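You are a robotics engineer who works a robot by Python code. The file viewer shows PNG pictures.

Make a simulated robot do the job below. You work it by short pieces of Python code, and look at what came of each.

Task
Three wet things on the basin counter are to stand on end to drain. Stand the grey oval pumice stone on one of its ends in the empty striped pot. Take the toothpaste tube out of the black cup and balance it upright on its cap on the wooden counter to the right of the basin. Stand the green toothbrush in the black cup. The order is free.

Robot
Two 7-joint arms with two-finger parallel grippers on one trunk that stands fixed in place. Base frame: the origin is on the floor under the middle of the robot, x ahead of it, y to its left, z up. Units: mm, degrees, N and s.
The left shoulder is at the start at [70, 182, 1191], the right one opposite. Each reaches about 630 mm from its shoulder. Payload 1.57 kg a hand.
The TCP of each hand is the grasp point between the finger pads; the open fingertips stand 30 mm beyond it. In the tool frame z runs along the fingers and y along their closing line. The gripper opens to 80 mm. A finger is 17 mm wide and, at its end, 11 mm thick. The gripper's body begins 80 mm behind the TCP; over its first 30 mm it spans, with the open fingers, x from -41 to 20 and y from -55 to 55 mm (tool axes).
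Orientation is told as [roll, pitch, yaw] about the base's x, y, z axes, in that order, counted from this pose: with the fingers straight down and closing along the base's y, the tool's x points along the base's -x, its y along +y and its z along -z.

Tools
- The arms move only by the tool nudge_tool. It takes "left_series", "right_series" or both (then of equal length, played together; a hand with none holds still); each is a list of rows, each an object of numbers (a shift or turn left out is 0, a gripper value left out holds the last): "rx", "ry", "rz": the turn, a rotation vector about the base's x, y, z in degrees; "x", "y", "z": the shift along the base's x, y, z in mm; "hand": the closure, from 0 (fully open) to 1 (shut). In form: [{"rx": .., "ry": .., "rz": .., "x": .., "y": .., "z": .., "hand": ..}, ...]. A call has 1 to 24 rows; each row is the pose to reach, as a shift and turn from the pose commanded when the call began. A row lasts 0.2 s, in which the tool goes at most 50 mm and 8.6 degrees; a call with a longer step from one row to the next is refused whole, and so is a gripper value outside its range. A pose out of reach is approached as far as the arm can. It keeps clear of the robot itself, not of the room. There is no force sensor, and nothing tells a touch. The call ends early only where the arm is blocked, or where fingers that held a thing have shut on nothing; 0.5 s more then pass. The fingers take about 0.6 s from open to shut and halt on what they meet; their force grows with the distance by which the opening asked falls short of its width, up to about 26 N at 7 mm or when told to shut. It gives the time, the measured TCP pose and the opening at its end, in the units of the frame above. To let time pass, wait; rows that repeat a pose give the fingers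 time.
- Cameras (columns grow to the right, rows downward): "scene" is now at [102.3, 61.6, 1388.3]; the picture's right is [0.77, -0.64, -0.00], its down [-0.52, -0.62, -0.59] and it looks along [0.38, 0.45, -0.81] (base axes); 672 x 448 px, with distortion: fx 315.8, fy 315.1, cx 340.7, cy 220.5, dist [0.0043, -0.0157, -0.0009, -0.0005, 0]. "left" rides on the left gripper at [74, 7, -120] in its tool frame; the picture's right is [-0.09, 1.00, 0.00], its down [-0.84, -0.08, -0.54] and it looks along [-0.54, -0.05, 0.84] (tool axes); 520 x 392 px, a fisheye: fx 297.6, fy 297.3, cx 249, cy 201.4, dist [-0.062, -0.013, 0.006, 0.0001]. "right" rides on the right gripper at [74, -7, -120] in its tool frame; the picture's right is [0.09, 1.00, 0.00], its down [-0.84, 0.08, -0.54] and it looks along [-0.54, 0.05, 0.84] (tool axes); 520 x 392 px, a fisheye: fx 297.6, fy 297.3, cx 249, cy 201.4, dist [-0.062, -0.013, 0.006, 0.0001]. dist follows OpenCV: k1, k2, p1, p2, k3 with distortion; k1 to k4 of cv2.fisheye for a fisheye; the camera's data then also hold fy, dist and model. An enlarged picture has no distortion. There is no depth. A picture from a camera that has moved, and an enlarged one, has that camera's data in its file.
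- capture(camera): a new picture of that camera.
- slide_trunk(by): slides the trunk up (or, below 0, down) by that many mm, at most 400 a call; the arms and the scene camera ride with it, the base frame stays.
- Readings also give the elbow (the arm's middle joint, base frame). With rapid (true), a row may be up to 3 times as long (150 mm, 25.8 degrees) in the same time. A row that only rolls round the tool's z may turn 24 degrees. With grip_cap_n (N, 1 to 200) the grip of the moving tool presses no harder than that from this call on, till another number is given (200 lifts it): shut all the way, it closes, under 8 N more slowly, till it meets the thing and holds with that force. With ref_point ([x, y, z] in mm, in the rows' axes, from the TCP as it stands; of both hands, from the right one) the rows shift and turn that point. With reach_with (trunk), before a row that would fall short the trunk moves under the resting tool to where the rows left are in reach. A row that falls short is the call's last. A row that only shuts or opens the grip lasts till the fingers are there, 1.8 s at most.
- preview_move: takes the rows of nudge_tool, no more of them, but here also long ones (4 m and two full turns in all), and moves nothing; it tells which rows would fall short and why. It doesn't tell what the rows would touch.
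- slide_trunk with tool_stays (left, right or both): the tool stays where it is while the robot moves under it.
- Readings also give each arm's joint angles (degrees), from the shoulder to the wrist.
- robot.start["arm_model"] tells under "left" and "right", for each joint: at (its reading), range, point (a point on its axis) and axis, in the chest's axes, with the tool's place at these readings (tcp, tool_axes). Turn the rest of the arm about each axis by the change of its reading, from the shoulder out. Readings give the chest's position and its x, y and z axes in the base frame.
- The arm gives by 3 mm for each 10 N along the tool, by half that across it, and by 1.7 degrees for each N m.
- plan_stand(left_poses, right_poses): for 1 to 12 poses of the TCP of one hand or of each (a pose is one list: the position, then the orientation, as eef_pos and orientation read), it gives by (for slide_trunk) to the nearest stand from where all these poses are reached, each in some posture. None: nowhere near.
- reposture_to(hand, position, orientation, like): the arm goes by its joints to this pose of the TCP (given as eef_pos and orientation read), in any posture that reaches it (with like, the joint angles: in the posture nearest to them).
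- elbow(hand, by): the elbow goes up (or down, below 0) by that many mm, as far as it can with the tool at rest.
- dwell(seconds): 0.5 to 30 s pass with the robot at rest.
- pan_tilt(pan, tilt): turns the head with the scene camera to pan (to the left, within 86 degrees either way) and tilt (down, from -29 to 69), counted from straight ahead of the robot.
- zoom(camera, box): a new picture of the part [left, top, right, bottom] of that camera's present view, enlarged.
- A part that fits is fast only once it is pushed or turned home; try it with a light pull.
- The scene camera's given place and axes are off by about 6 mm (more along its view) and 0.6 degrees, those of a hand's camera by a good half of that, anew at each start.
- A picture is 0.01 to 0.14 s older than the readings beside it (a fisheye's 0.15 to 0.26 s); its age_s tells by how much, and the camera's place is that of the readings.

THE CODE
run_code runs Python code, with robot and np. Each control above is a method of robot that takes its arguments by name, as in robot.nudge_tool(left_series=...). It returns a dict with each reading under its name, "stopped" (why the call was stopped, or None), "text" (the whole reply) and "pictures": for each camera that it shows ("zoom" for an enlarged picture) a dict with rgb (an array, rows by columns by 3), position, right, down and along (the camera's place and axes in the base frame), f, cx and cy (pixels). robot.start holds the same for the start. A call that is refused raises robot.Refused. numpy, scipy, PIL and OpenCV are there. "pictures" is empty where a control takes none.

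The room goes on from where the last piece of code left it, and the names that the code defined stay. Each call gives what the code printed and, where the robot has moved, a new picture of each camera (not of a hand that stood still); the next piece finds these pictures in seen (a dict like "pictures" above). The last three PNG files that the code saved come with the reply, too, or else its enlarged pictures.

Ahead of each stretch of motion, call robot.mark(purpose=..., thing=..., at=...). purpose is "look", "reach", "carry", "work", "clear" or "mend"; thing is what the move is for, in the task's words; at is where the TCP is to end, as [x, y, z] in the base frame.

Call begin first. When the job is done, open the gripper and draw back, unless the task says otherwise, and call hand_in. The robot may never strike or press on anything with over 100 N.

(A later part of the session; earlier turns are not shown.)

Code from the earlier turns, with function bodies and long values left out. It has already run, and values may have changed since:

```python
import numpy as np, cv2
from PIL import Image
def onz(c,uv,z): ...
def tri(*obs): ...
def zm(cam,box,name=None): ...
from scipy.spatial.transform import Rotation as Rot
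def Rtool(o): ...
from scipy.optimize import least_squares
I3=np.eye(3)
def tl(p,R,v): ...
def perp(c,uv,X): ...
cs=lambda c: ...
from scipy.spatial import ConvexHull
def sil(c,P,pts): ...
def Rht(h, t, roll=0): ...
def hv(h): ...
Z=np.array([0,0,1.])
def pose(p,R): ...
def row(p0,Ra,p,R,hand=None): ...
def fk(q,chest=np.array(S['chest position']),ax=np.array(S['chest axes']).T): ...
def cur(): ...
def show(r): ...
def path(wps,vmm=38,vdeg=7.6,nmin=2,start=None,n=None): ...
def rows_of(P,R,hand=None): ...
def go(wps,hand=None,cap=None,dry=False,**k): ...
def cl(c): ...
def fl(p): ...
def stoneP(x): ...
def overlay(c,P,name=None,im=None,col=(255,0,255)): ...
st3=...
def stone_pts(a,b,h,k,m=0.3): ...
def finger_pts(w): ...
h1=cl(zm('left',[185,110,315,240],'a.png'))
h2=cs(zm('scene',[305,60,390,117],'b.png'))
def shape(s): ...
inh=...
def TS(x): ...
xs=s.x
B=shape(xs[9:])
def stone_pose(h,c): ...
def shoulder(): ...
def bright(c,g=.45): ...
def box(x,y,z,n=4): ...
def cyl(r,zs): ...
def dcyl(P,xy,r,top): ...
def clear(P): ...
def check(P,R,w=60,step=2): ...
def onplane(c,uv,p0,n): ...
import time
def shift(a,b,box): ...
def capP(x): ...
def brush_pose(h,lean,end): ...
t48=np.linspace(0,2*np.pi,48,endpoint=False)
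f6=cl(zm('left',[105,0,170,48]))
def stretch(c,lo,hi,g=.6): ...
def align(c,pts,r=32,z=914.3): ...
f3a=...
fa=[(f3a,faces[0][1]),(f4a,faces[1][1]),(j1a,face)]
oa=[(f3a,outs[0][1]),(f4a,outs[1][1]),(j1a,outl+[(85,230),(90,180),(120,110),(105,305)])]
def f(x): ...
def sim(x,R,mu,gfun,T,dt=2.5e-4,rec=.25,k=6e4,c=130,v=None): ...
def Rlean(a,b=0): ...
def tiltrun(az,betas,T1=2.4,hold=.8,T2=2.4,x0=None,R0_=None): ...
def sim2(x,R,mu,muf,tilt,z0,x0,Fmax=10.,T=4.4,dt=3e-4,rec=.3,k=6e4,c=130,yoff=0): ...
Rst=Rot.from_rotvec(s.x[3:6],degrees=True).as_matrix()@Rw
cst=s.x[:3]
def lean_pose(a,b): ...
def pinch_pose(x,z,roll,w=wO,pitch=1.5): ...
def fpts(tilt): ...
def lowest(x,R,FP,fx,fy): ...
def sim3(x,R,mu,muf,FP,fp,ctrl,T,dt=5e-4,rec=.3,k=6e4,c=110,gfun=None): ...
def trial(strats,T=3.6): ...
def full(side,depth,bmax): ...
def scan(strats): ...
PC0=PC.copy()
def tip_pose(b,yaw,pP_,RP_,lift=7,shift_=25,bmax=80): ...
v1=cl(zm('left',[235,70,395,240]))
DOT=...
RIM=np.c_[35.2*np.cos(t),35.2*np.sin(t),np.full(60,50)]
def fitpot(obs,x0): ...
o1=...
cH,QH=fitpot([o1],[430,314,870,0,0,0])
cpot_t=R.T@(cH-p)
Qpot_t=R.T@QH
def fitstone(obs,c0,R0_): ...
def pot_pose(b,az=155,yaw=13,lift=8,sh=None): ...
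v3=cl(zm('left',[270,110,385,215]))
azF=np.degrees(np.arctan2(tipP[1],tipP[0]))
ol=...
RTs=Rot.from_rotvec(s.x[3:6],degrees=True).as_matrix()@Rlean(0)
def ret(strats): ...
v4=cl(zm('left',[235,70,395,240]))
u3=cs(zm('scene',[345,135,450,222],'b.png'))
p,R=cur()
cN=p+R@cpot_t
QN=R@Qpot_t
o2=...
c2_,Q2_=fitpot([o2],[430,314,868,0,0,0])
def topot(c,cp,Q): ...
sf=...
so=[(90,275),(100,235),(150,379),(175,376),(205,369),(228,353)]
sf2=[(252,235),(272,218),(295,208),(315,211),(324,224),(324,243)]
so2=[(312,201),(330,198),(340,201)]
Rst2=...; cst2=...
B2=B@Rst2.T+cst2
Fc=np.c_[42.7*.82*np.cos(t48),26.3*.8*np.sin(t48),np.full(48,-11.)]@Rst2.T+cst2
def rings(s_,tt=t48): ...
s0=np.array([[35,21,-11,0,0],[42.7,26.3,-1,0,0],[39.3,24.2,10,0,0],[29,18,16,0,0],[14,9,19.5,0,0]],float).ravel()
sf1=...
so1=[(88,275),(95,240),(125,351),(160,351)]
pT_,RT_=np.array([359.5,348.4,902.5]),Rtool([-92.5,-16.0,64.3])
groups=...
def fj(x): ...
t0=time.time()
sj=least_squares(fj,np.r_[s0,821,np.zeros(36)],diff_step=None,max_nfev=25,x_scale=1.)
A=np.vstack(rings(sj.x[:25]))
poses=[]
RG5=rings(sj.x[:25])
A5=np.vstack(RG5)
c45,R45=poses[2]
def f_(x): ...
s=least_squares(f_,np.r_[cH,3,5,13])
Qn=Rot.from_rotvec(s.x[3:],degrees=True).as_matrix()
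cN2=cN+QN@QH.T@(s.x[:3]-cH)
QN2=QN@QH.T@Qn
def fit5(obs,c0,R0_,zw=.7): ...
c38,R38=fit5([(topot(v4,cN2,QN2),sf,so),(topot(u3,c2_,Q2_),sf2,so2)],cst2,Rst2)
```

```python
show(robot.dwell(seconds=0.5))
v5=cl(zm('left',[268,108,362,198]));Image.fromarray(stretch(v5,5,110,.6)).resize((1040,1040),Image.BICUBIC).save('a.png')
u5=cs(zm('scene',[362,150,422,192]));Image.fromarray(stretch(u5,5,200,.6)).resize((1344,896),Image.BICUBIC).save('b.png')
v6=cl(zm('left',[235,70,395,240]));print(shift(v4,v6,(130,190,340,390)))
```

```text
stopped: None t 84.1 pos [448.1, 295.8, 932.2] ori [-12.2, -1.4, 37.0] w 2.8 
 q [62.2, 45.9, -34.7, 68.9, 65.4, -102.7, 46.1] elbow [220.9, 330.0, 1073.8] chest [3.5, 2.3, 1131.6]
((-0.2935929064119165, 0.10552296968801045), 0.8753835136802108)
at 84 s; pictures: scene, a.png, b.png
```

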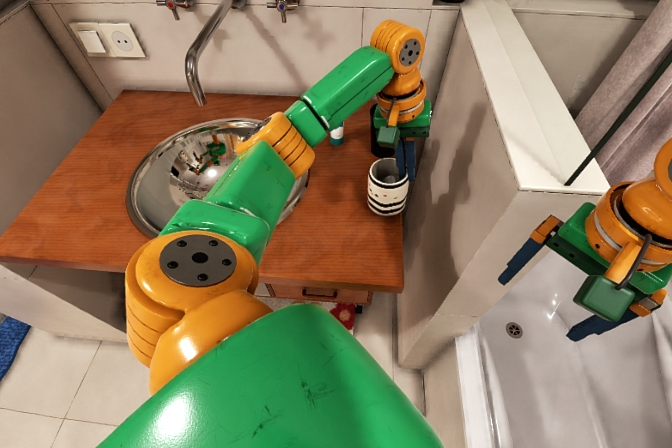

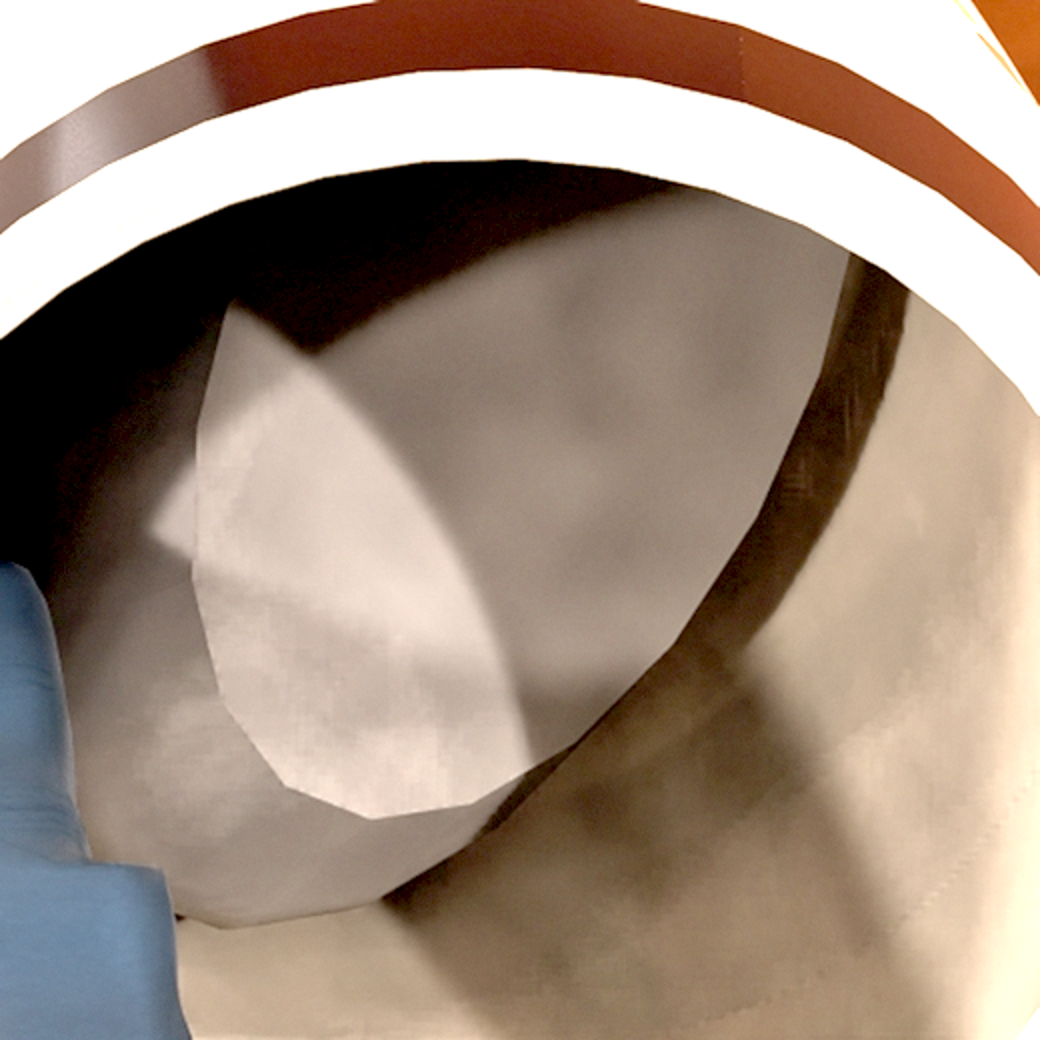

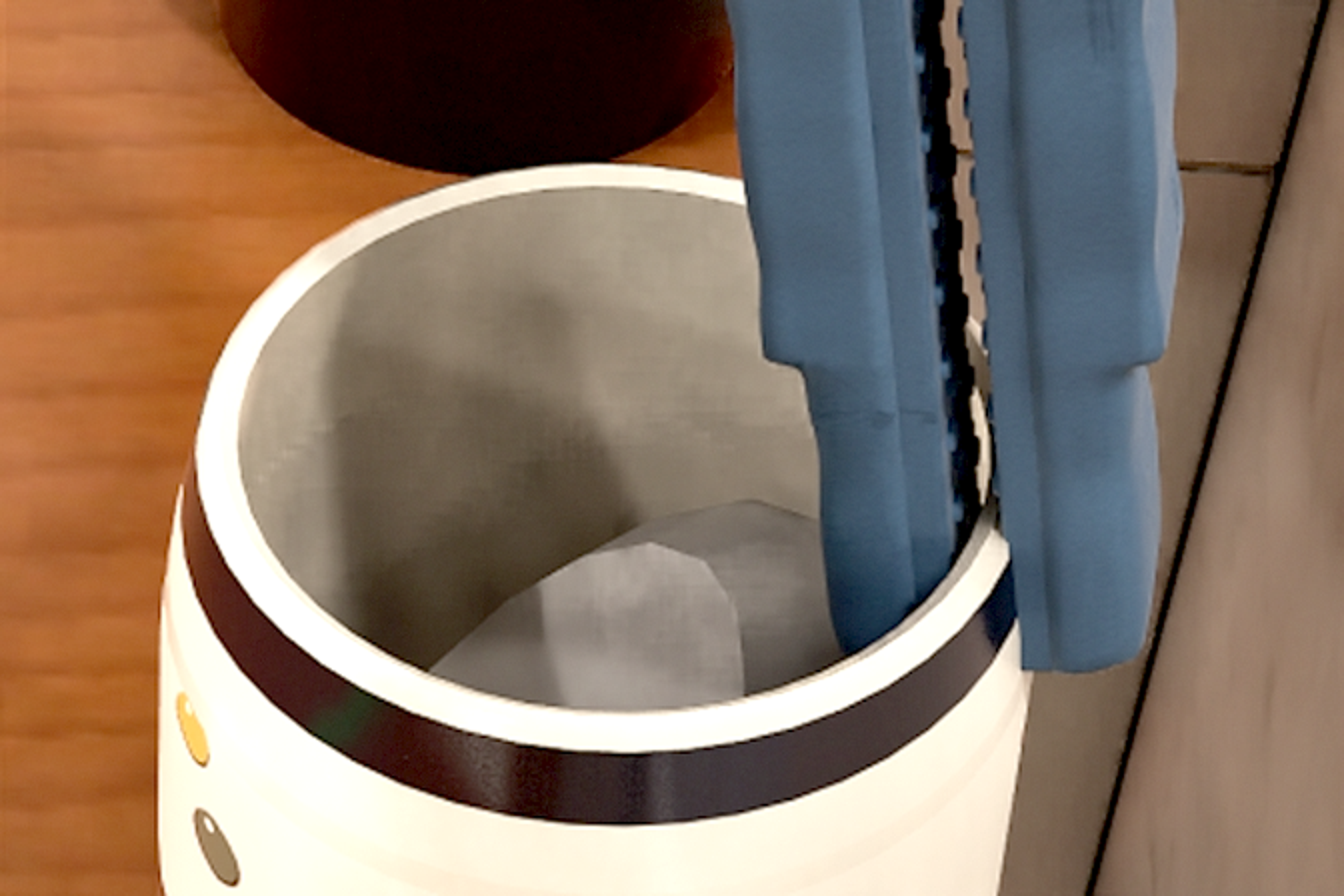

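```python
p,R=cur();cN=p+R@cpot_t;QN=R@Qpot_t
o3=(u5,dict(yel2=(96,364)),np.array([(195,460),(260,295),(400,198),(590,163),(740,178),(1000,575),(860,700),(640,753),(400,700),(250,600)])/2)
u5a=dict(u5);u5a['position']=u5['position']+(cN-c2_)
u5p=align(topot(u5a,cN,QN),o3[2],35.2,914);v5p=topot(v5,cN,QN)
f6a=dict(f6);f6a['position']=f3a['position']
Vv5=np.array([(197,440),(193,575),(222,698),(285,786),(372,819),(470,804),(572,745),(675,642),(757,518),(819,378)])/2
Vu5=np.array([(738,615),(708,562),(655,542),(593,549),(505,603)])/2
for i in range(2,8):
    print(i,[ (tri((v5p,Vv5[i]),(u5p,q))[0].round(1).tolist(),tri((v5p,Vv5[i]),(u5p,q))[1][0]) for q in Vu5 if tri((v5p,Vv5[i]),(u5p,q))[1][0]<.8])
for N in(20,24):
  for k0 in(3,4):
    def f_(x):
        R_=Rot.from_rotvec(x[3:6],degrees=True).as_matrix()@R38;sg=np.sign(R38[1,1]);a=sg*(np.arange(10)-k0)*2*np.pi/N
        Pp=np.c_[-x[6]*np.cos(a),x[7]*np.sin(a),np.full(10,-11.2)]@R_.T+x[:3]
        return np.r_[np.concatenate([perp(v5p,Vv5[i],Pp[i]) for i in range(10)]),(x[6]-34.6)*.5,(x[7]-21)*.5,.5*sil(u5p,np.c_[x[6]*np.cos(t48),x[7]*np.sin(t48),np.full(48,-11.2)]@R_.T+x[:3],Vu5)]
    s=least_squares(f_,np.r_[c38,0,0,0,34.6,21]);R_=Rot.from_rotvec(s.x[3:6],degrees=True).as_matrix()@R38;Aw=A5@R_.T+s.x[:3]
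    print(N,k0,s.x,'res %.2f lean %.1f az %.0f normal %.0f'%(s.fun.std(),np.degrees(np.arccos(-R_[2,0])),np.degrees(np.arctan2(-R_[1,0],-R_[0,0])),np.degrees(np.arctan2(R_[1,2],R_[0,2]))),Aw[:,2].min().round(1),np.array([np.hypot(*(Aw[m]-PC0).T[:2]).max() for m in(Aw[:,2]<850,Aw[:,2]>850)]))
```

```text
align [-0.39 -0.07] [ 0.06 -1.   -0.63 -0.02  0.92 -0.33 -0.67 -0.02 -0.02  0.9 ]
2 [([440.9, 306.6, 891.9], 0.4), ([433.1, 303.8, 906.2], 0.6)]
3 [([443.2, 312.5, 892.4], 0.5)]
4 [([442.6, 318.1, 891.1], 0.5)]
5 [([439.5, 322.5, 889.1], 0.6)]
6 [([436.8, 328.6, 879.3], 0.0)]
7 []
20 3 [429.68 311.94 858.67   3.98  -2.92   8.75  34.12  19.19] res 0.24 lean 40.1 az -2 normal -13 821.5 [31.11 33.28]
20 4 [431.94 320.52 855.09  24.48  -8.31  49.48  34.98  18.25] res 0.41 lean 32.8 az 13 normal 41 816.0 [31.64 34.17]
24 3 [416.54 304.2  868.76  -6.65   6.85   4.72  37.29  21.96] res 0.50 lean 49.5 az 5 normal -29 834.5 [50.87 50.59]
Traceback (most recent call last):
  File "code90", line 18, in <module>
    print(N,k0,s.x,'res %.2f lean %.1f az %.0f normal %.0f'%(s.fun.std(),np.degrees(np.arccos(-R_[2,0])),np.degrees(np.arctan2(-R_[1,0],-R_[0,0])),np.degrees(np.arctan2(R_[1,2],R_[0,2]))),Aw[:,2].min().round(1),np.array([np.hypot(*(Aw[m]-PC0).T[:2]).max() for m in(Aw[:,2]<850,Aw[:,2]>850)]))
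                                                                                                                                                                                                                             ~~~~~~~~~~~~~~~~~~~~~~~~~~~~~~~~^^
ValueError: zero-size array to reduction operation maximum which has no identity
at 84 s; pictures: none, as the robot has not moved
```

```python
N=20;k0=3;s=least_squares(f_,np.r_[c38,0,0,0,34.6,21]);R40=Rot.from_rotvec(s.x[3:6],degrees=True).as_matrix()@R38;c40=s.x[:3]
t20=np.linspace(0,2*np.pi,20,endpoint=False);sh5=sj.x[:25].reshape(5,5).copy();sh5[:,3:]=0
SC_=34.4/33.4   # model pot radius is 34.4; scale the stone instead
VV=(np.vstack(rings(sh5.ravel(),t20))-[0,0,3.])*SC_;EQ=np.unique(ConvexHull(VV).equations.round(5),axis=0);EQ32=EQ.astype(np.float32)
x40=(c40+3*R40[:,2]-PC0)*SC_;x40[2]=-(VV@R40.T)[:,2].min()
xs0,Rs0,o=sim(x40,R40,np.array([.5]),lambda t:-Z,.5,c=400,dt=1e-4);print(o,xs0,np.degrees(np.arctan2(-Rs0[0][1,0],-Rs0[0][0,0])),np.degrees(np.arctan2(Rs0[0][1,2],Rs0[0][0,2])))
worlds=[(.15,.9),(.2,.3),(.2,.9),(.25,.3),(.25,.9),(.32,.4),(.32,.9),(.4,.9),(.5,.9)]
def trial(strats,T=4.2):
    cfg=np.array([(*s_,*w_) for s_ in strats for w_ in worlds],float);n=len(cfg)
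    Rz_=Rot.from_euler('z',-cfg[:,0:1],degrees=True).as_matrix();x=Rz_@xs0[0];R=Rz_@Rs0[0];FP=fpts(8)
    fx=np.full(n,-23.);z0=lowest(x,R,FP,fx,cfg[:,1]);zt=z0-cfg[:,2]
    def ctrl(t,fp,F):
        v=np.zeros((n,3))
        if t<.6:v[:,2]=-20*np.clip(1+F[:,2]/15,-1,1)*(fp[:,2]>zt)
        elif t<2.4:
            v[:,0]=25*np.clip(1-F[:,0]/15,-1,1);v[:,2]=cfg[:,3]/.6*(t<1.2)
        elif t<3.3:v[:,0]=-12
        return v
    x,R,o,fo=sim3(x,R,cfg[:,4],cfg[:,5],FP,np.c_[fx,cfg[:,1],z0],ctrl,T)
    for i,s_ in enumerate(strats):
        j=slice(i*len(worlds),(i+1)*len(worlds));print(s_,'z0',z0[j][0],'pinched',o[j,8].round().astype(int),'end',o[j,-1].round().astype(int))
trial([(a,0,d,u) for a in(5,-5,-13,-20,-28) for d,u in((0,0),(0,2),(3,0),(3,3))])
```

```text
[[40.09 40.12 40.11]] [[ 2.18 -2.39 35.84]] -2.3225429550522123 -19.015942785196977
(5, 0, 0, 0) z0 34.5 pinched [10  9  9 42  9 37 11 11 39] end [22  9 20 44 12 37 12 11 38]
(5, 0, 0, 2) z0 34.5 pinched [ 8 35 11 43 11 38 10 16 39] end [15 44 20 44 11 38 10 16 38]
(5, 0, 3, 0) z0 34.5 pinched [11  9 10  9 11  8 12 12 39] end [24 20 20  9 11  8 12 12 39]
(5, 0, 3, 3) z0 34.5 pinched [ 8 10 11 10  9 37 11 10 39] end [22 20 20 10 11 37 11 10 39]
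(-5, 0, 0, 0) z0 31.0 pinched [ 8 13  8 13  8 10  8  8 39] end [15 20  8 20  8 11  8  9 38]
(-5, 0, 0, 2) z0 31.0 pinched [ 8 11  9 10  9 12  9 38 39] end [15 20  9 11  9 13  9 38 38]
(-5, 0, 3, 0) z0 31.0 pinched [ 8 14  8 13  8 10  8  8 39] end [15 20  8 19  8 10  8  8 39]
(-5, 0, 3, 3) z0 31.0 pinched [ 8 14  8 14  8 11  8  9 39] end [15 20  8 20  8 12  8  9 39]
(-13, 0, 0, 0) z0 29.0 pinched [14 15 14 15 14 15 13 13 39] end [26 20 20 17 20 15 14 13 38]
(-13, 0, 0, 2) z0 29.0 pinched [13 14 13 16 13 15 13 14 39] end [26 20 20 16 19 15 15 14 38]
(-13, 0, 3, 0) z0 29.0 pinched [13 16 12 15 12 14 11 12 40] end [25 20 20 16 18 15 12 12 39]
(-13, 0, 3, 3) z0 29.0 pinched [14 15 14 16 14 15 14 13 40] end [26 20 20 16 20 15 15 14 39]
(-20, 0, 0, 0) z0 28.0 pinched [16 16 16 16 16 17 16 16 39] end [20 20 20 16 17 17 17 16 38]
(-20, 0, 0, 2) z0 28.0 pinched [15 14 15 16 16 17 16 18 39] end [26 20 20 16 18 17 17 18 38]
(-20, 0, 3, 0) z0 28.0 pinched [16 16 16 16 16 16 16 16 39] end [20 20 20 16 17 16 17 16 40]
(-20, 0, 3, 3) z0 28.0 pinched [16 16 16 16 16 17 16 16 39] end [20 20 20 16 17 17 17 17 39]
(-28, 0, 0, 0) z0 30.0 pinched [15 14 15 17 17 17 17 19 21] end [26 20 20 16 18 18 17 19 21]
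(-28, 0, 0, 2) z0 30.0 pinched [11 13 12 17 17 18 18 20 37] end [25 20 20 17 18 18 18 20 36]
(-28, 0, 3, 0) z0 30.0 pinched [16 17 16 17 18 17 18 17 19] end [20 20 20 16 18 17 18 17 20]
(-28, 0, 3, 3) z0 30.0 pinched [15 14 15 17 17 18 17 19 21] end [26 20 20 16 18 18 18 19 21]
at 84 s; pictures: none, as the robot has not moved
```

```python
PC=PC0+[-12,-2,0];Qd=Rot.from_euler('z',-7,degrees=True).as_matrix();Rd=Qd@Qpot_t.T
pd=PC+863.3*Z-Rd@cpot_t
go([(pd+3.5*Z,Rd),(pd,Rd,2)],vmm=8,vdeg=4)
u3=cs(zm('scene',[340,135,445,222],'b.png'))
azP=-15;ex=hv(azP)
cS_=PC+Qd@(c40-PC0);RS_=Qd@R40;nf=-RS_[:,2];pf=cS_+nf*11.2
for xx in(-22,-20): print([round(pf[2]-(nf[:2]@(PC+xx*ex+y*hv(azP+90)-pf)[:2])/nf[2],1) for y in(-8.5,8.5)])
p,R=cur()
wps=[(p+24*Z,R,1.2),pinch_pose(-9,925,3,w=68),(*pinch_pose(-14.5,884,6,w=68),1.3),(*pinch_pose(-19,864,7.5,w=68),1.8)]
P,RR=path(wps,vmm=16);check(P,RR,68,2);go(wps,vmm=16,dry=True)
```

```text
4 rows; every row is in reach
stopped: None t 85.3 pos [433.1, 286.9, 928.2] ori [-11.8, -2.0, 29.3] w 2.8 
 q [59.0, 48.0, -34.3, 74.7, 67.8, -103.3, 41.9] elbow [211.2, 337.5, 1068.8] chest [3.9, 0.8, 1131.5]
[np.float64(850.2), np.float64(848.5)]
[np.float64(852.6), np.float64(850.9)]
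pot cup tube wall glass counter tap | fingers | reach
0 [433. 287. 937.] [ 63. 121. 162.  67. 121. 163. 288.] [-17. 129. 185.  84.] 363
2 [433. 287. 952.] [ 80. 134. 170.  66. 120. 181. 293.] [ -1. 132. 189. 100.] 364
4 [436. 292. 953.] [ 86. 138. 173.  63. 117. 187. 299.] [  3. 135. 194. 104.] 371
6 [441. 300. 953.] [ 92. 135. 171.  60. 114. 192. 299.] [  7. 126. 197. 108.] 385
8 [443. 305. 953.] [ 92. 129. 175.  55. 105. 191. 303.] [ 10. 111. 202. 107.] 399
10 [442. 305. 934.] [ 73. 112. 167.  51. 102. 170. 304.] [ -8. 110. 202.  87.] 402
12 [439. 306. 907.] [ 46.  91. 158.  48. 101. 141. 303.] [-14. 111. 202.  59.] 405
14 [436. 307. 892.] [ 30.  81. 155.  47. 101. 125. 303.] [-13. 111. 203.  43.] 407
15 [436. 307. 889.] [ 27.  79. 154.  47. 101. 121. 302.] [-13. 111. 203.  39.] 407
16 rows; every row is in reach
at 85 s; pictures: scene, left, b.png
```

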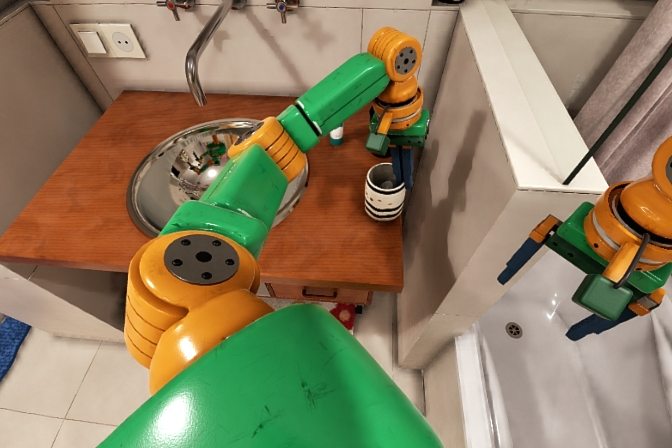

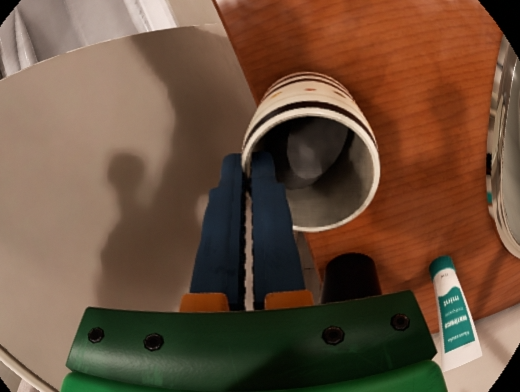

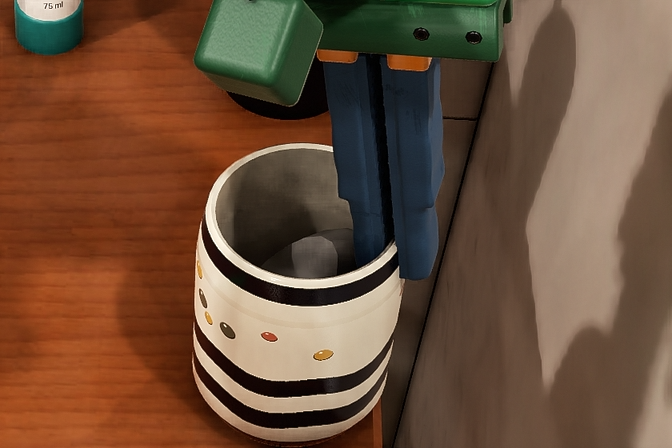

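```python
p,R=cur();print(pd,p)
P,RR=path([(p+25*Z,R,1.4),pinch_pose(-9,926,3,w=68)],vmm=16)
rows=[{'hand':.76}]+rows_of(P,RR,hand=[.76,.72,.5,.3,.155,.155])
show(robot.nudge_tool(left_series=rows))
w1=cl(zm('left',[200,70,340,215]));Image.fromarray(stretch(w1,0,200,.5)).resize((1040,1040),Image.BICUBIC).save('a.png')
u3=cs(zm('scene',[340,145,440,230],'b.png'))
```

```text
[433.97 288.85 925.57] [433.1 286.9 928.2]
stopped: None t 88.7 pos [444.9, 307.3, 949.0] ori [3.1, -1.5, 74.7] w 66.0 
 q [78.3, 36.3, -49.0, 50.8, 57.6, -111.6, 79.9] elbow [257.2, 295.7, 1106.0] chest [3.5, 1.8, 1130.3]
at 89 s; pictures: scene, left, a.png, b.png
```

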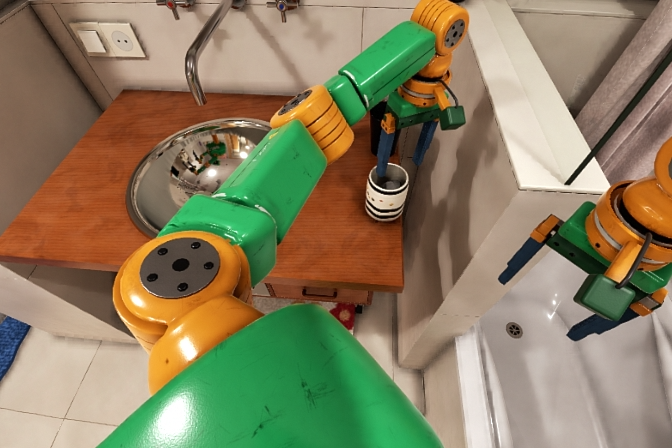

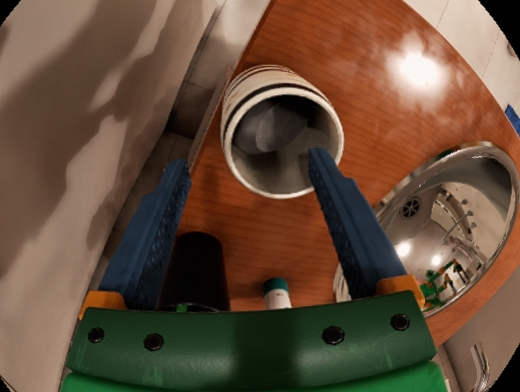

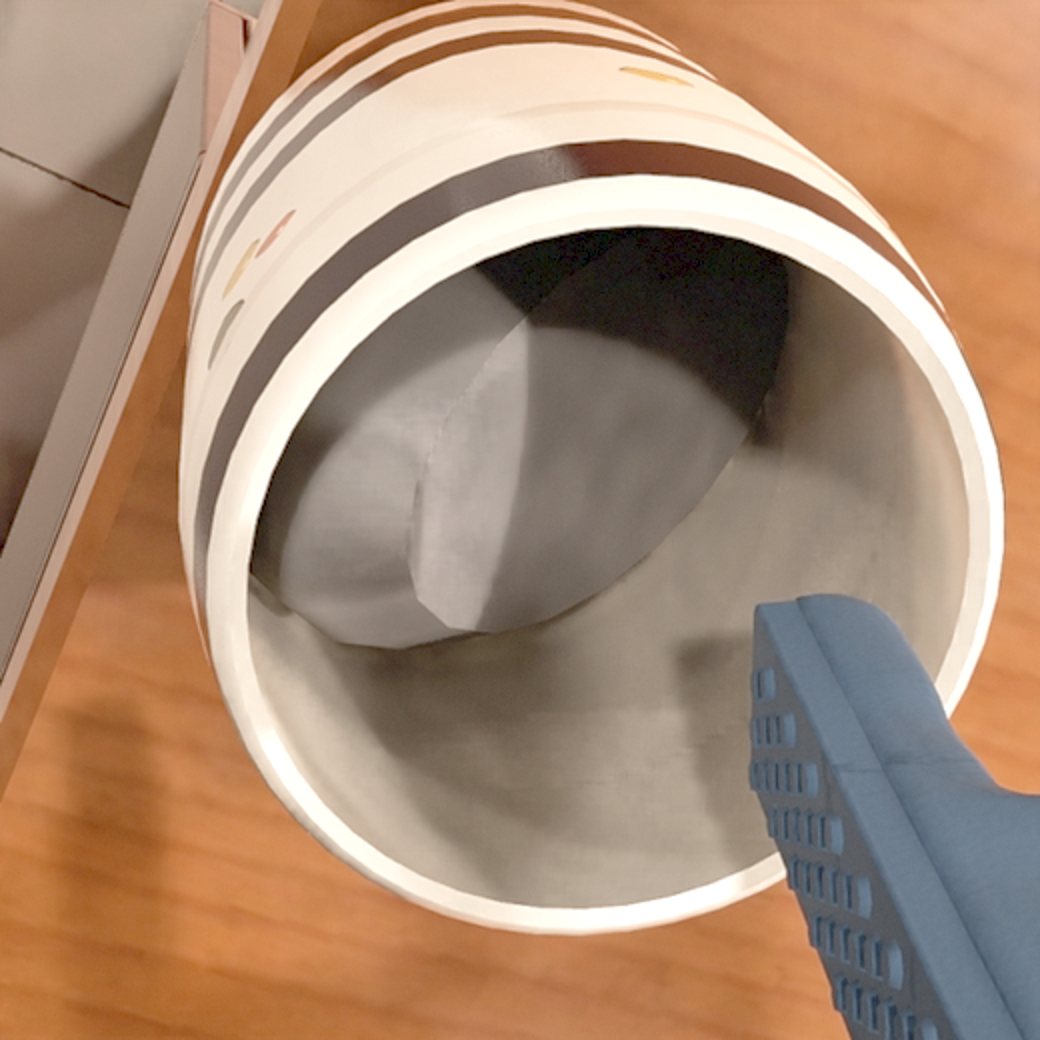

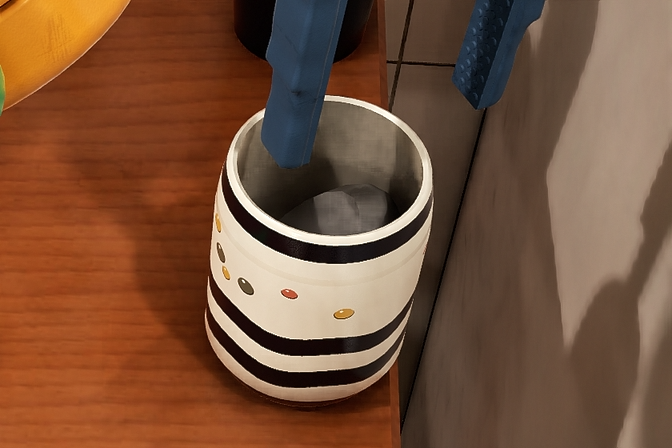

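```python
w1s=w1;show(robot.dwell(seconds=0.5))
w1=cl(zm('left',[200,70,340,215]));u3b=cs(zm('scene',[340,145,440,230]))
def track(a,b,pts,mask):
    A=cv2.cvtColor(bright(a),cv2.COLOR_RGB2GRAY).astype(np.float32);B_=cv2.cvtColor(bright(b),cv2.COLOR_RGB2GRAY).astype(np.float32)
    Wm=np.eye(2,3,dtype=np.float32)
    for g_ in(31,11,5): _,Wm=cv2.findTransformECC(A,B_,Wm,cv2.MOTION_AFFINE,(3,100,1e-6),mask,g_)
    print(Wm.round(3).ravel());return [np.c_[q,np.ones(len(q))]@Wm.T for q in pts]
rimw=np.array([(207,600),(260,405),(390,268),(600,176),(780,195),(930,305),(1003,510),(970,680),(740,903),(570,934),(400,900),(255,765)])/2
sfw=np.array([(620,237),(527,318),(445,420),(415,490),(408,550),(420,602),(450,629),(497,633),(555,618),(620,580),(685,520),(745,440),(778,365),(788,290)])/2
sow=np.array([(252,575),(295,612),(340,642),(400,648),(450,638)])/2
mk=np.zeros((520,520),np.uint8);cv2.circle(mk,(270,230),130,1,-1);rimw,sfw,sow=track(w1s,w1,[rimw,sfw,sow],mk)
Pq=onz(w1,rimw,914);cc=least_squares(lambda x:np.hypot(Pq[:,0]-x[0],Pq[:,1]-x[1])-x[2],[430,314,35]).x;print('rim hand',cc)
rims=[(226,165),(245,122),(335,95),(395,113),(434,180),(405,230),(340,245),(265,223)];Pq=onz(u3b,rims,914);cc2=least_squares(lambda x:np.hypot(Pq[:,0]-x[0],Pq[:,1]-x[1])-x[2],[430,314,35]).x;print('rim scene',cc2)
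fitpot([(u3b,dict(red=(289,294),yel=(344,314),grn=(245,287),yel2=(218,222)),rims)],[418,312,864,0,0,0])
c41,R41=fit5([(topot(w1,np.r_[cc[:2],864],I3),sfw,sow),(topot(u3b,np.r_[cc2[:2],864],I3),[(282,218),(300,204),(322,194),(345,191),(356,200),(360,215),(356,231)],[(345,185),(365,184),(385,192),(391,205)])],PC0+Qd@(c40-PC0),RS_)
```

```text
stopped: None t 89.2 pos [444.9, 307.3, 949.0] ori [3.1, -1.3, 74.7] w 66.0 
 q [78.3, 36.3, -49.0, 50.8, 57.6, -111.6, 79.9] elbow [257.2, 295.7, 1106.0] chest [3.5, 1.8, 1130.3]
[ 1.    0.01 -5.14  0.    0.99  4.7 ]
rim hand [419.4  308.43  35.3 ]
rim scene [419.52 307.73  35.7 ]
pot [415.17 305.01 869.31   0.49   0.27  -9.51] 0.2396157954504575
[428.42 315.55 854.91] res 0.35 lean 48.0 az -7 normal -26 820.4 886.7 [34.49 34.75]
at 89 s; pictures: scene, 270_zoom.png, 271_zoom.png
```

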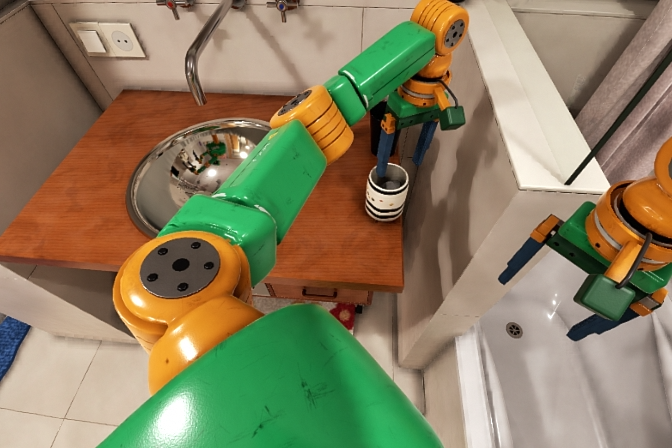

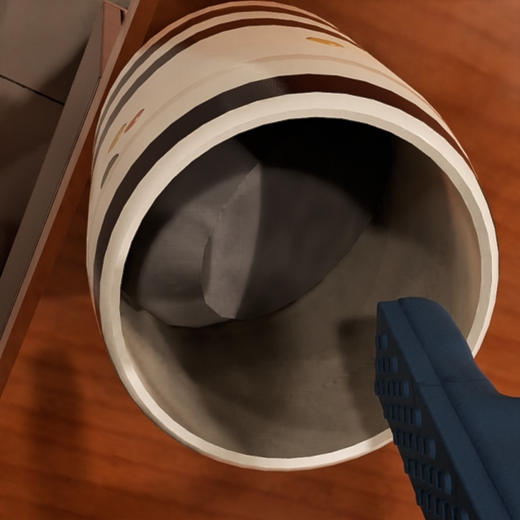

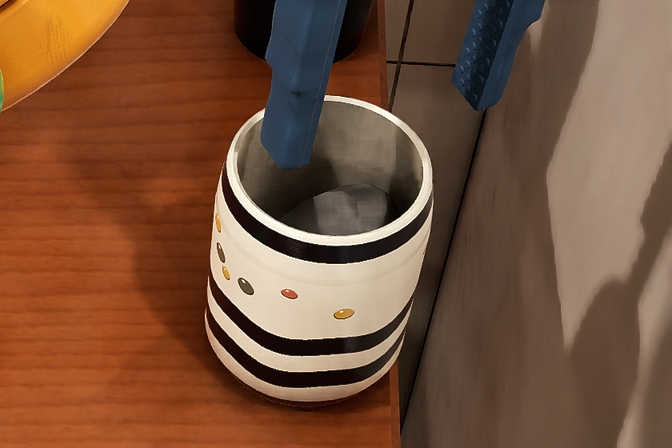

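```python
PC=np.array([419.4,308.3,0])
VV=(np.vstack(rings(sh5.ravel(),t20))-[0,0,3.]);EQ=np.unique(ConvexHull(VV).equations.round(5),axis=0);EQ32=EQ.astype(np.float32)
x41=(c41+3*R41[:,2]-PC0);x41[2]=-(VV@R41.T)[:,2].min()
xs0,Rs0,o=sim(x41,R41,np.array([.25]),lambda t:-Z,.5,c=400,dt=1e-4);print(o,xs0,np.degrees(np.arctan2(-Rs0[0][1,0],-Rs0[0][0,0])),np.degrees(np.arctan2(Rs0[0][1,2],Rs0[0][0,2])))
worlds=[(.12,.12),(.15,.3),(.15,.9),(.2,.2),(.2,.4),(.2,.9),(.25,.3),(.25,.9),(.3,.4),(.3,.9),(.38,.9)]
trial([(a,y,d,u) for a in(-7,-14,-21,-28,-38) for y,d,u in((0,0,0),(0,3,0),(4,0,0),(4,4,0))])
```

```text
[[47.96 47.61 47.61]] [[ 0.32  0.12 31.88]] -7.664758494350082 -25.996963863059968
(-7, 0, 0, 0) z0 33.5 pinched [15 11 12 46 46 12 46 11 46 46 47] end [39 28 26 47 47 21 47 14 47 47 46]
(-7, 0, 3, 0) z0 33.5 pinched [15  9 12  9  8 13 46 13 46 13 47] end [40 23 25 20  8 21 47 20 47 14 47]
(-7, 4, 0, 0) z0 32.5 pinched [16  8 14 46 46 14 46 12 46 47 47] end [40 23 38 47 47 20 47 20 47 47 47]
(-7, 4, 4, 0) z0 32.5 pinched [16 10 14  8 11 13 46 13 46 47 47] end [40 26 28  8 21 26 47 20 47 47 47]
(-14, 0, 0, 0) z0 32.0 pinched [15 12  8 46 12  8 46  8 46 47 47] end [40 20 15 47 21  8 47  8 47 47 47]
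(-14, 0, 3, 0) z0 32.0 pinched [16 15  8 16 11  8 46  8 46 47 47] end [40 21 15 20 21  8 47  8 47 47 47]
(-14, 4, 0, 0) z0 31.5 pinched [16 12  8 46 10  8 46  8 47 47 47] end [40 27 22 47 20  8 47  8 47 47 47]
(-14, 4, 4, 0) z0 31.5 pinched [16 14  8 16  9  8 10 47 47 47 47] end [36 21 15 20  9  8 10 47 47 47 47]
(-21, 0, 0, 0) z0 30.5 pinched [16 14 12 15 13 11 46 13 47 47 47] end [40 21 25 20 20 21 47 20 47 47 47]
(-21, 0, 3, 0) z0 30.5 pinched [18 16 12 17 16 12 16 12 47 47 47] end [40 21 25 20 20 21 17 14 47 47 47]
(-21, 4, 0, 0) z0 30.5 pinched [16 17 16 17 17  8 18 13 47 14 47] end [40 21 20 20 20  9 18 20 47 17 47]
(-21, 4, 4, 0) z0 30.5 pinched [16 17 15 17 17 14 17 14 47 47 47] end [37 21 20 20 20 20 17 20 47 47 47]
(-28, 0, 0, 0) z0 30.5 pinched [16 14 13 15 13 13 18 14 46 16 47] end [40 21 27 20 20 20 18 20 47 18 46]
(-28, 0, 3, 0) z0 30.5 pinched [18 17 17 17 17 16 17 16 17 16 47] end [40 21 21 20 20 20 17 17 17 17 47]
(-28, 4, 0, 0) z0 30.5 pinched [16 17 17 18 17 17 18 17 19 17 46] end [40 21 20 20 20 20 18 17 19 17 46]
(-28, 4, 4, 0) z0 30.5 pinched [16 17 24 18 17 25 18 23 18 17 47] end [37 21 41 20 20 39 18 23 18 17 47]
(-38, 0, 0, 0) z0 32.0 pinched [15 12 11 16 10 18 21 18 46 19 46] end [40 21 26 20 20 21 21 19 45 19 45]
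(-38, 0, 3, 0) z0 32.0 pinched [17 18 15 18 15 18 20 18 20 19 21] end [40 21 20 21 20 22 20 19 20 19 22]
(-38, 4, 0, 0) z0 33.0 pinched [16 20 18 21 21 18 22 18 45 20 46] end [40 22 21 40 40 20 21 19 45 20 45]
(-38, 4, 4, 0) z0 33.0 pinched [16 20 19 21 22 18 23 18 24 19 23] end [40 39 21 23 24 21 22 18 23 19 23]
at 89 s; pictures: none, as the robot has not moved
```

```python
azP=-25;ex=hv(azP)
wps=[pinch_pose(-10.5,912,4.5,w=66),(*pinch_pose(-15.5,884,7,w=66),1.1),(*pinch_pose(-22.8,850,8.8,w=66),1.5)]
P,RR=path(wps,vmm=15);check(P,RR,66,4)
go(wps,vmm=15)
p,R=cur();tipI=tl(p,R,(0,33,30));print('inner tip',(tipI-PC)@ex,(tipI-PC)@hv(azP+90),tipI[2])
y0=cl(zm('left',[190,110,390,310]))
show(robot.nudge_tool(left_series=[{'hand':1-41/80}],grip_cap_n=10))
y1=cl(zm('left',[190,110,390,310]));Image.fromarray(np.hstack([bright(y0,.55),bright(y1,.55)])).save('a.png')
u3=cs(zm('scene',[340,145,440,230],'b.png'))
```

```text
pot cup tube wall glass counter tap | fingers | reach
0 [444. 302. 946.] [ 85. 124. 173.  54. 106. 183. 306.] [  3. 115. 202.  99.] 400
4 [437. 299. 903.] [ 41.  96. 162.  49. 103. 135. 310.] [-17. 125. 202.  53.] 402
8 [432. 302. 875.] [ 12.  82. 157.  52. 104. 105. 307.] [-16. 125. 202.  24.] 404
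9 rows; every row is in reach
stopped: None t 91.7 pos [430.2, 300.2, 876.1] ori [8.6, -1.6, 64.6] w 68.6 
 q [68.0, 34.5, -51.7, 51.0, 55.8, -104.6, 72.6] elbow [251.2, 290.6, 1072.9] chest [3.7, 1.7, 1130.3]
inner tip -23.897964200777803 -1.8272760690633973 851.3816159872996
stopped: None t 96.9 pos [432.1, 299.3, 876.6] ori [8.7, -1.5, 64.9] w 56.5 
 q [68.2, 34.2, -51.7, 50.3, 55.6, -104.6, 72.4] elbow [252.6, 289.9, 1073.5] chest [3.4, 0.2, 1129.7]
at 98 s; pictures: scene, left, a.png, b.png
```

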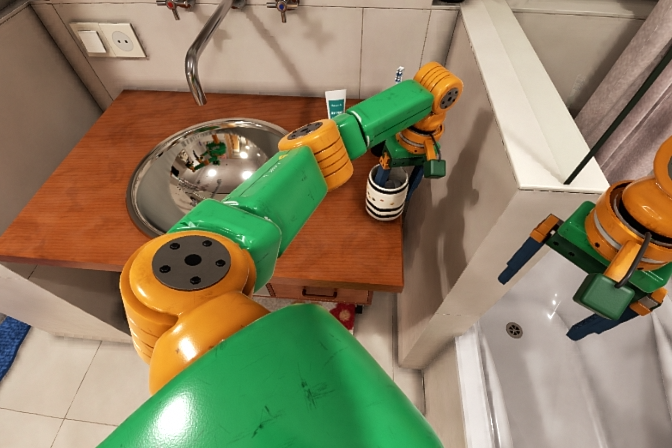

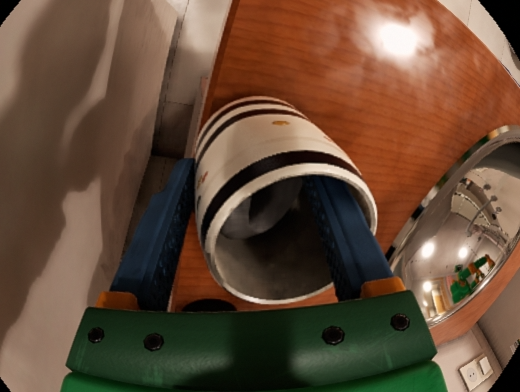

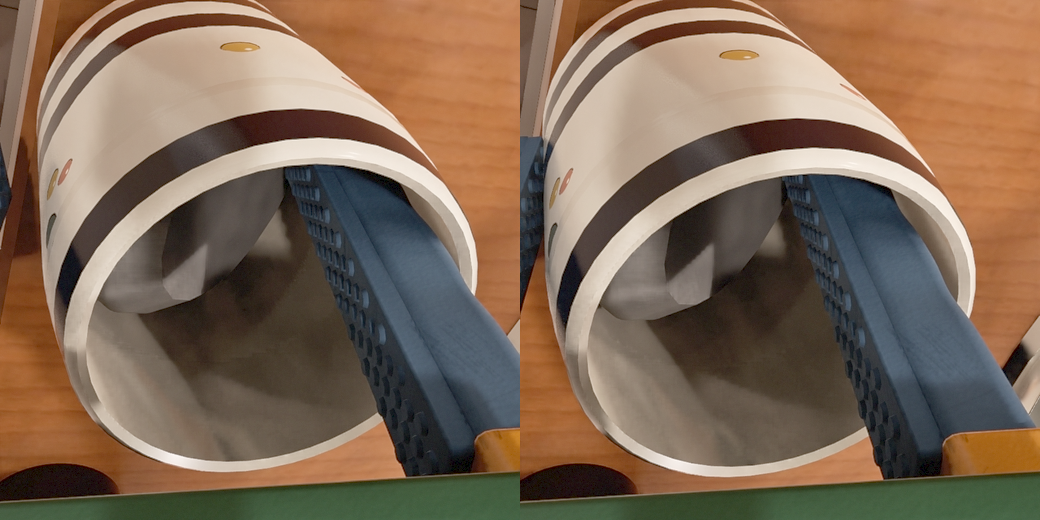

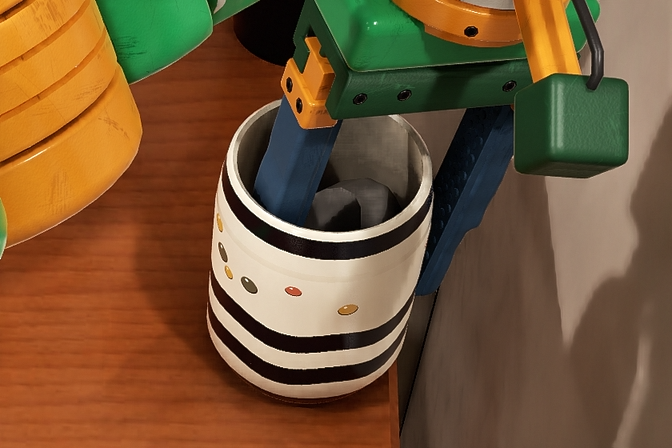

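```python
show(robot.nudge_tool(left_series=[{'z':1.5,'hand':.55},{'z':3},{'z':4}],grip_cap_n=20))
y2=cl(zm('left',[190,110,390,310]));Image.fromarray(np.hstack([bright(y1,.55),bright(y2,.55)])).save('a.png')
u3=cs(zm('scene',[340,145,440,230],'b.png'))
```

```text
stopped: None t 101.6 pos [432.5, 300.8, 879.9] ori [9.0, -1.6, 65.2] w 53.3 
 q [68.9, 34.1, -51.7, 50.2, 55.5, -105.4, 72.4] elbow [252.2, 290.2, 1072.4] chest [3.4, 0.4, 1129.7]
at 103 s; pictures: scene, left, a.png, b.png
```

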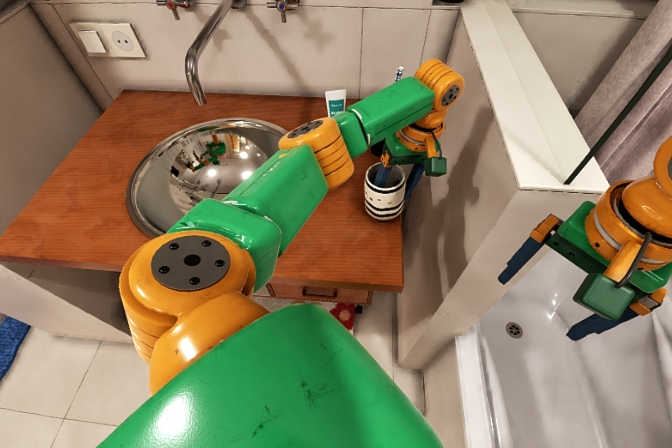

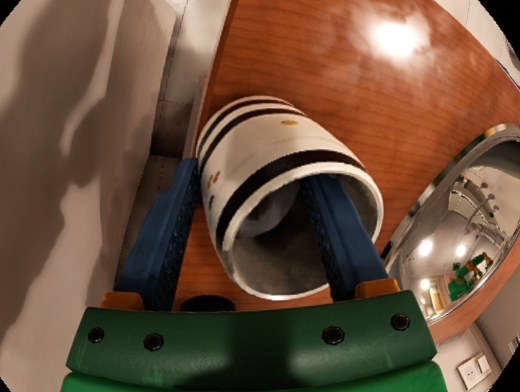

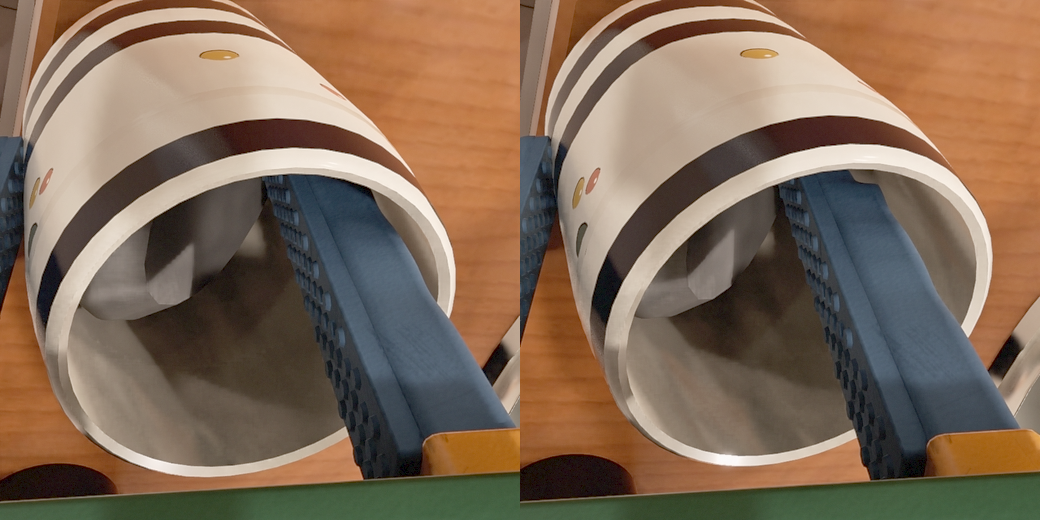

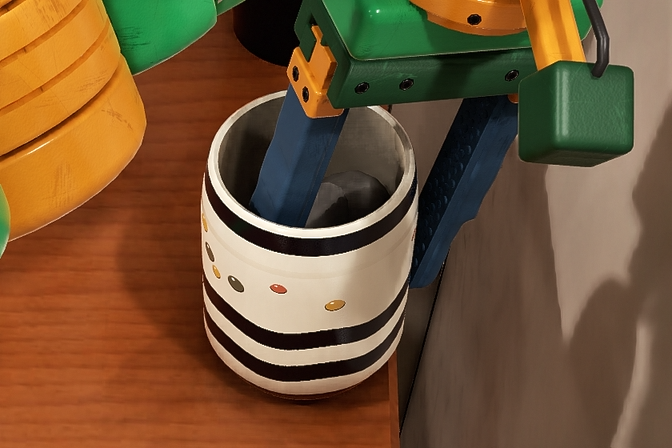

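```python
y3=cl(zm('left',[215,155,325,265]));Image.fromarray(stretch(y3,0,110,.5)).resize((1040,1040),Image.BICUBIC).save('a.png')
u6=cs(zm('scene',[356,155,416,197]));Image.fromarray(stretch(u6,0,160,.5)).resize((1344,896),Image.BICUBIC).save('b.png')
```

```text
at 106 s; pictures: a.png, b.png
```

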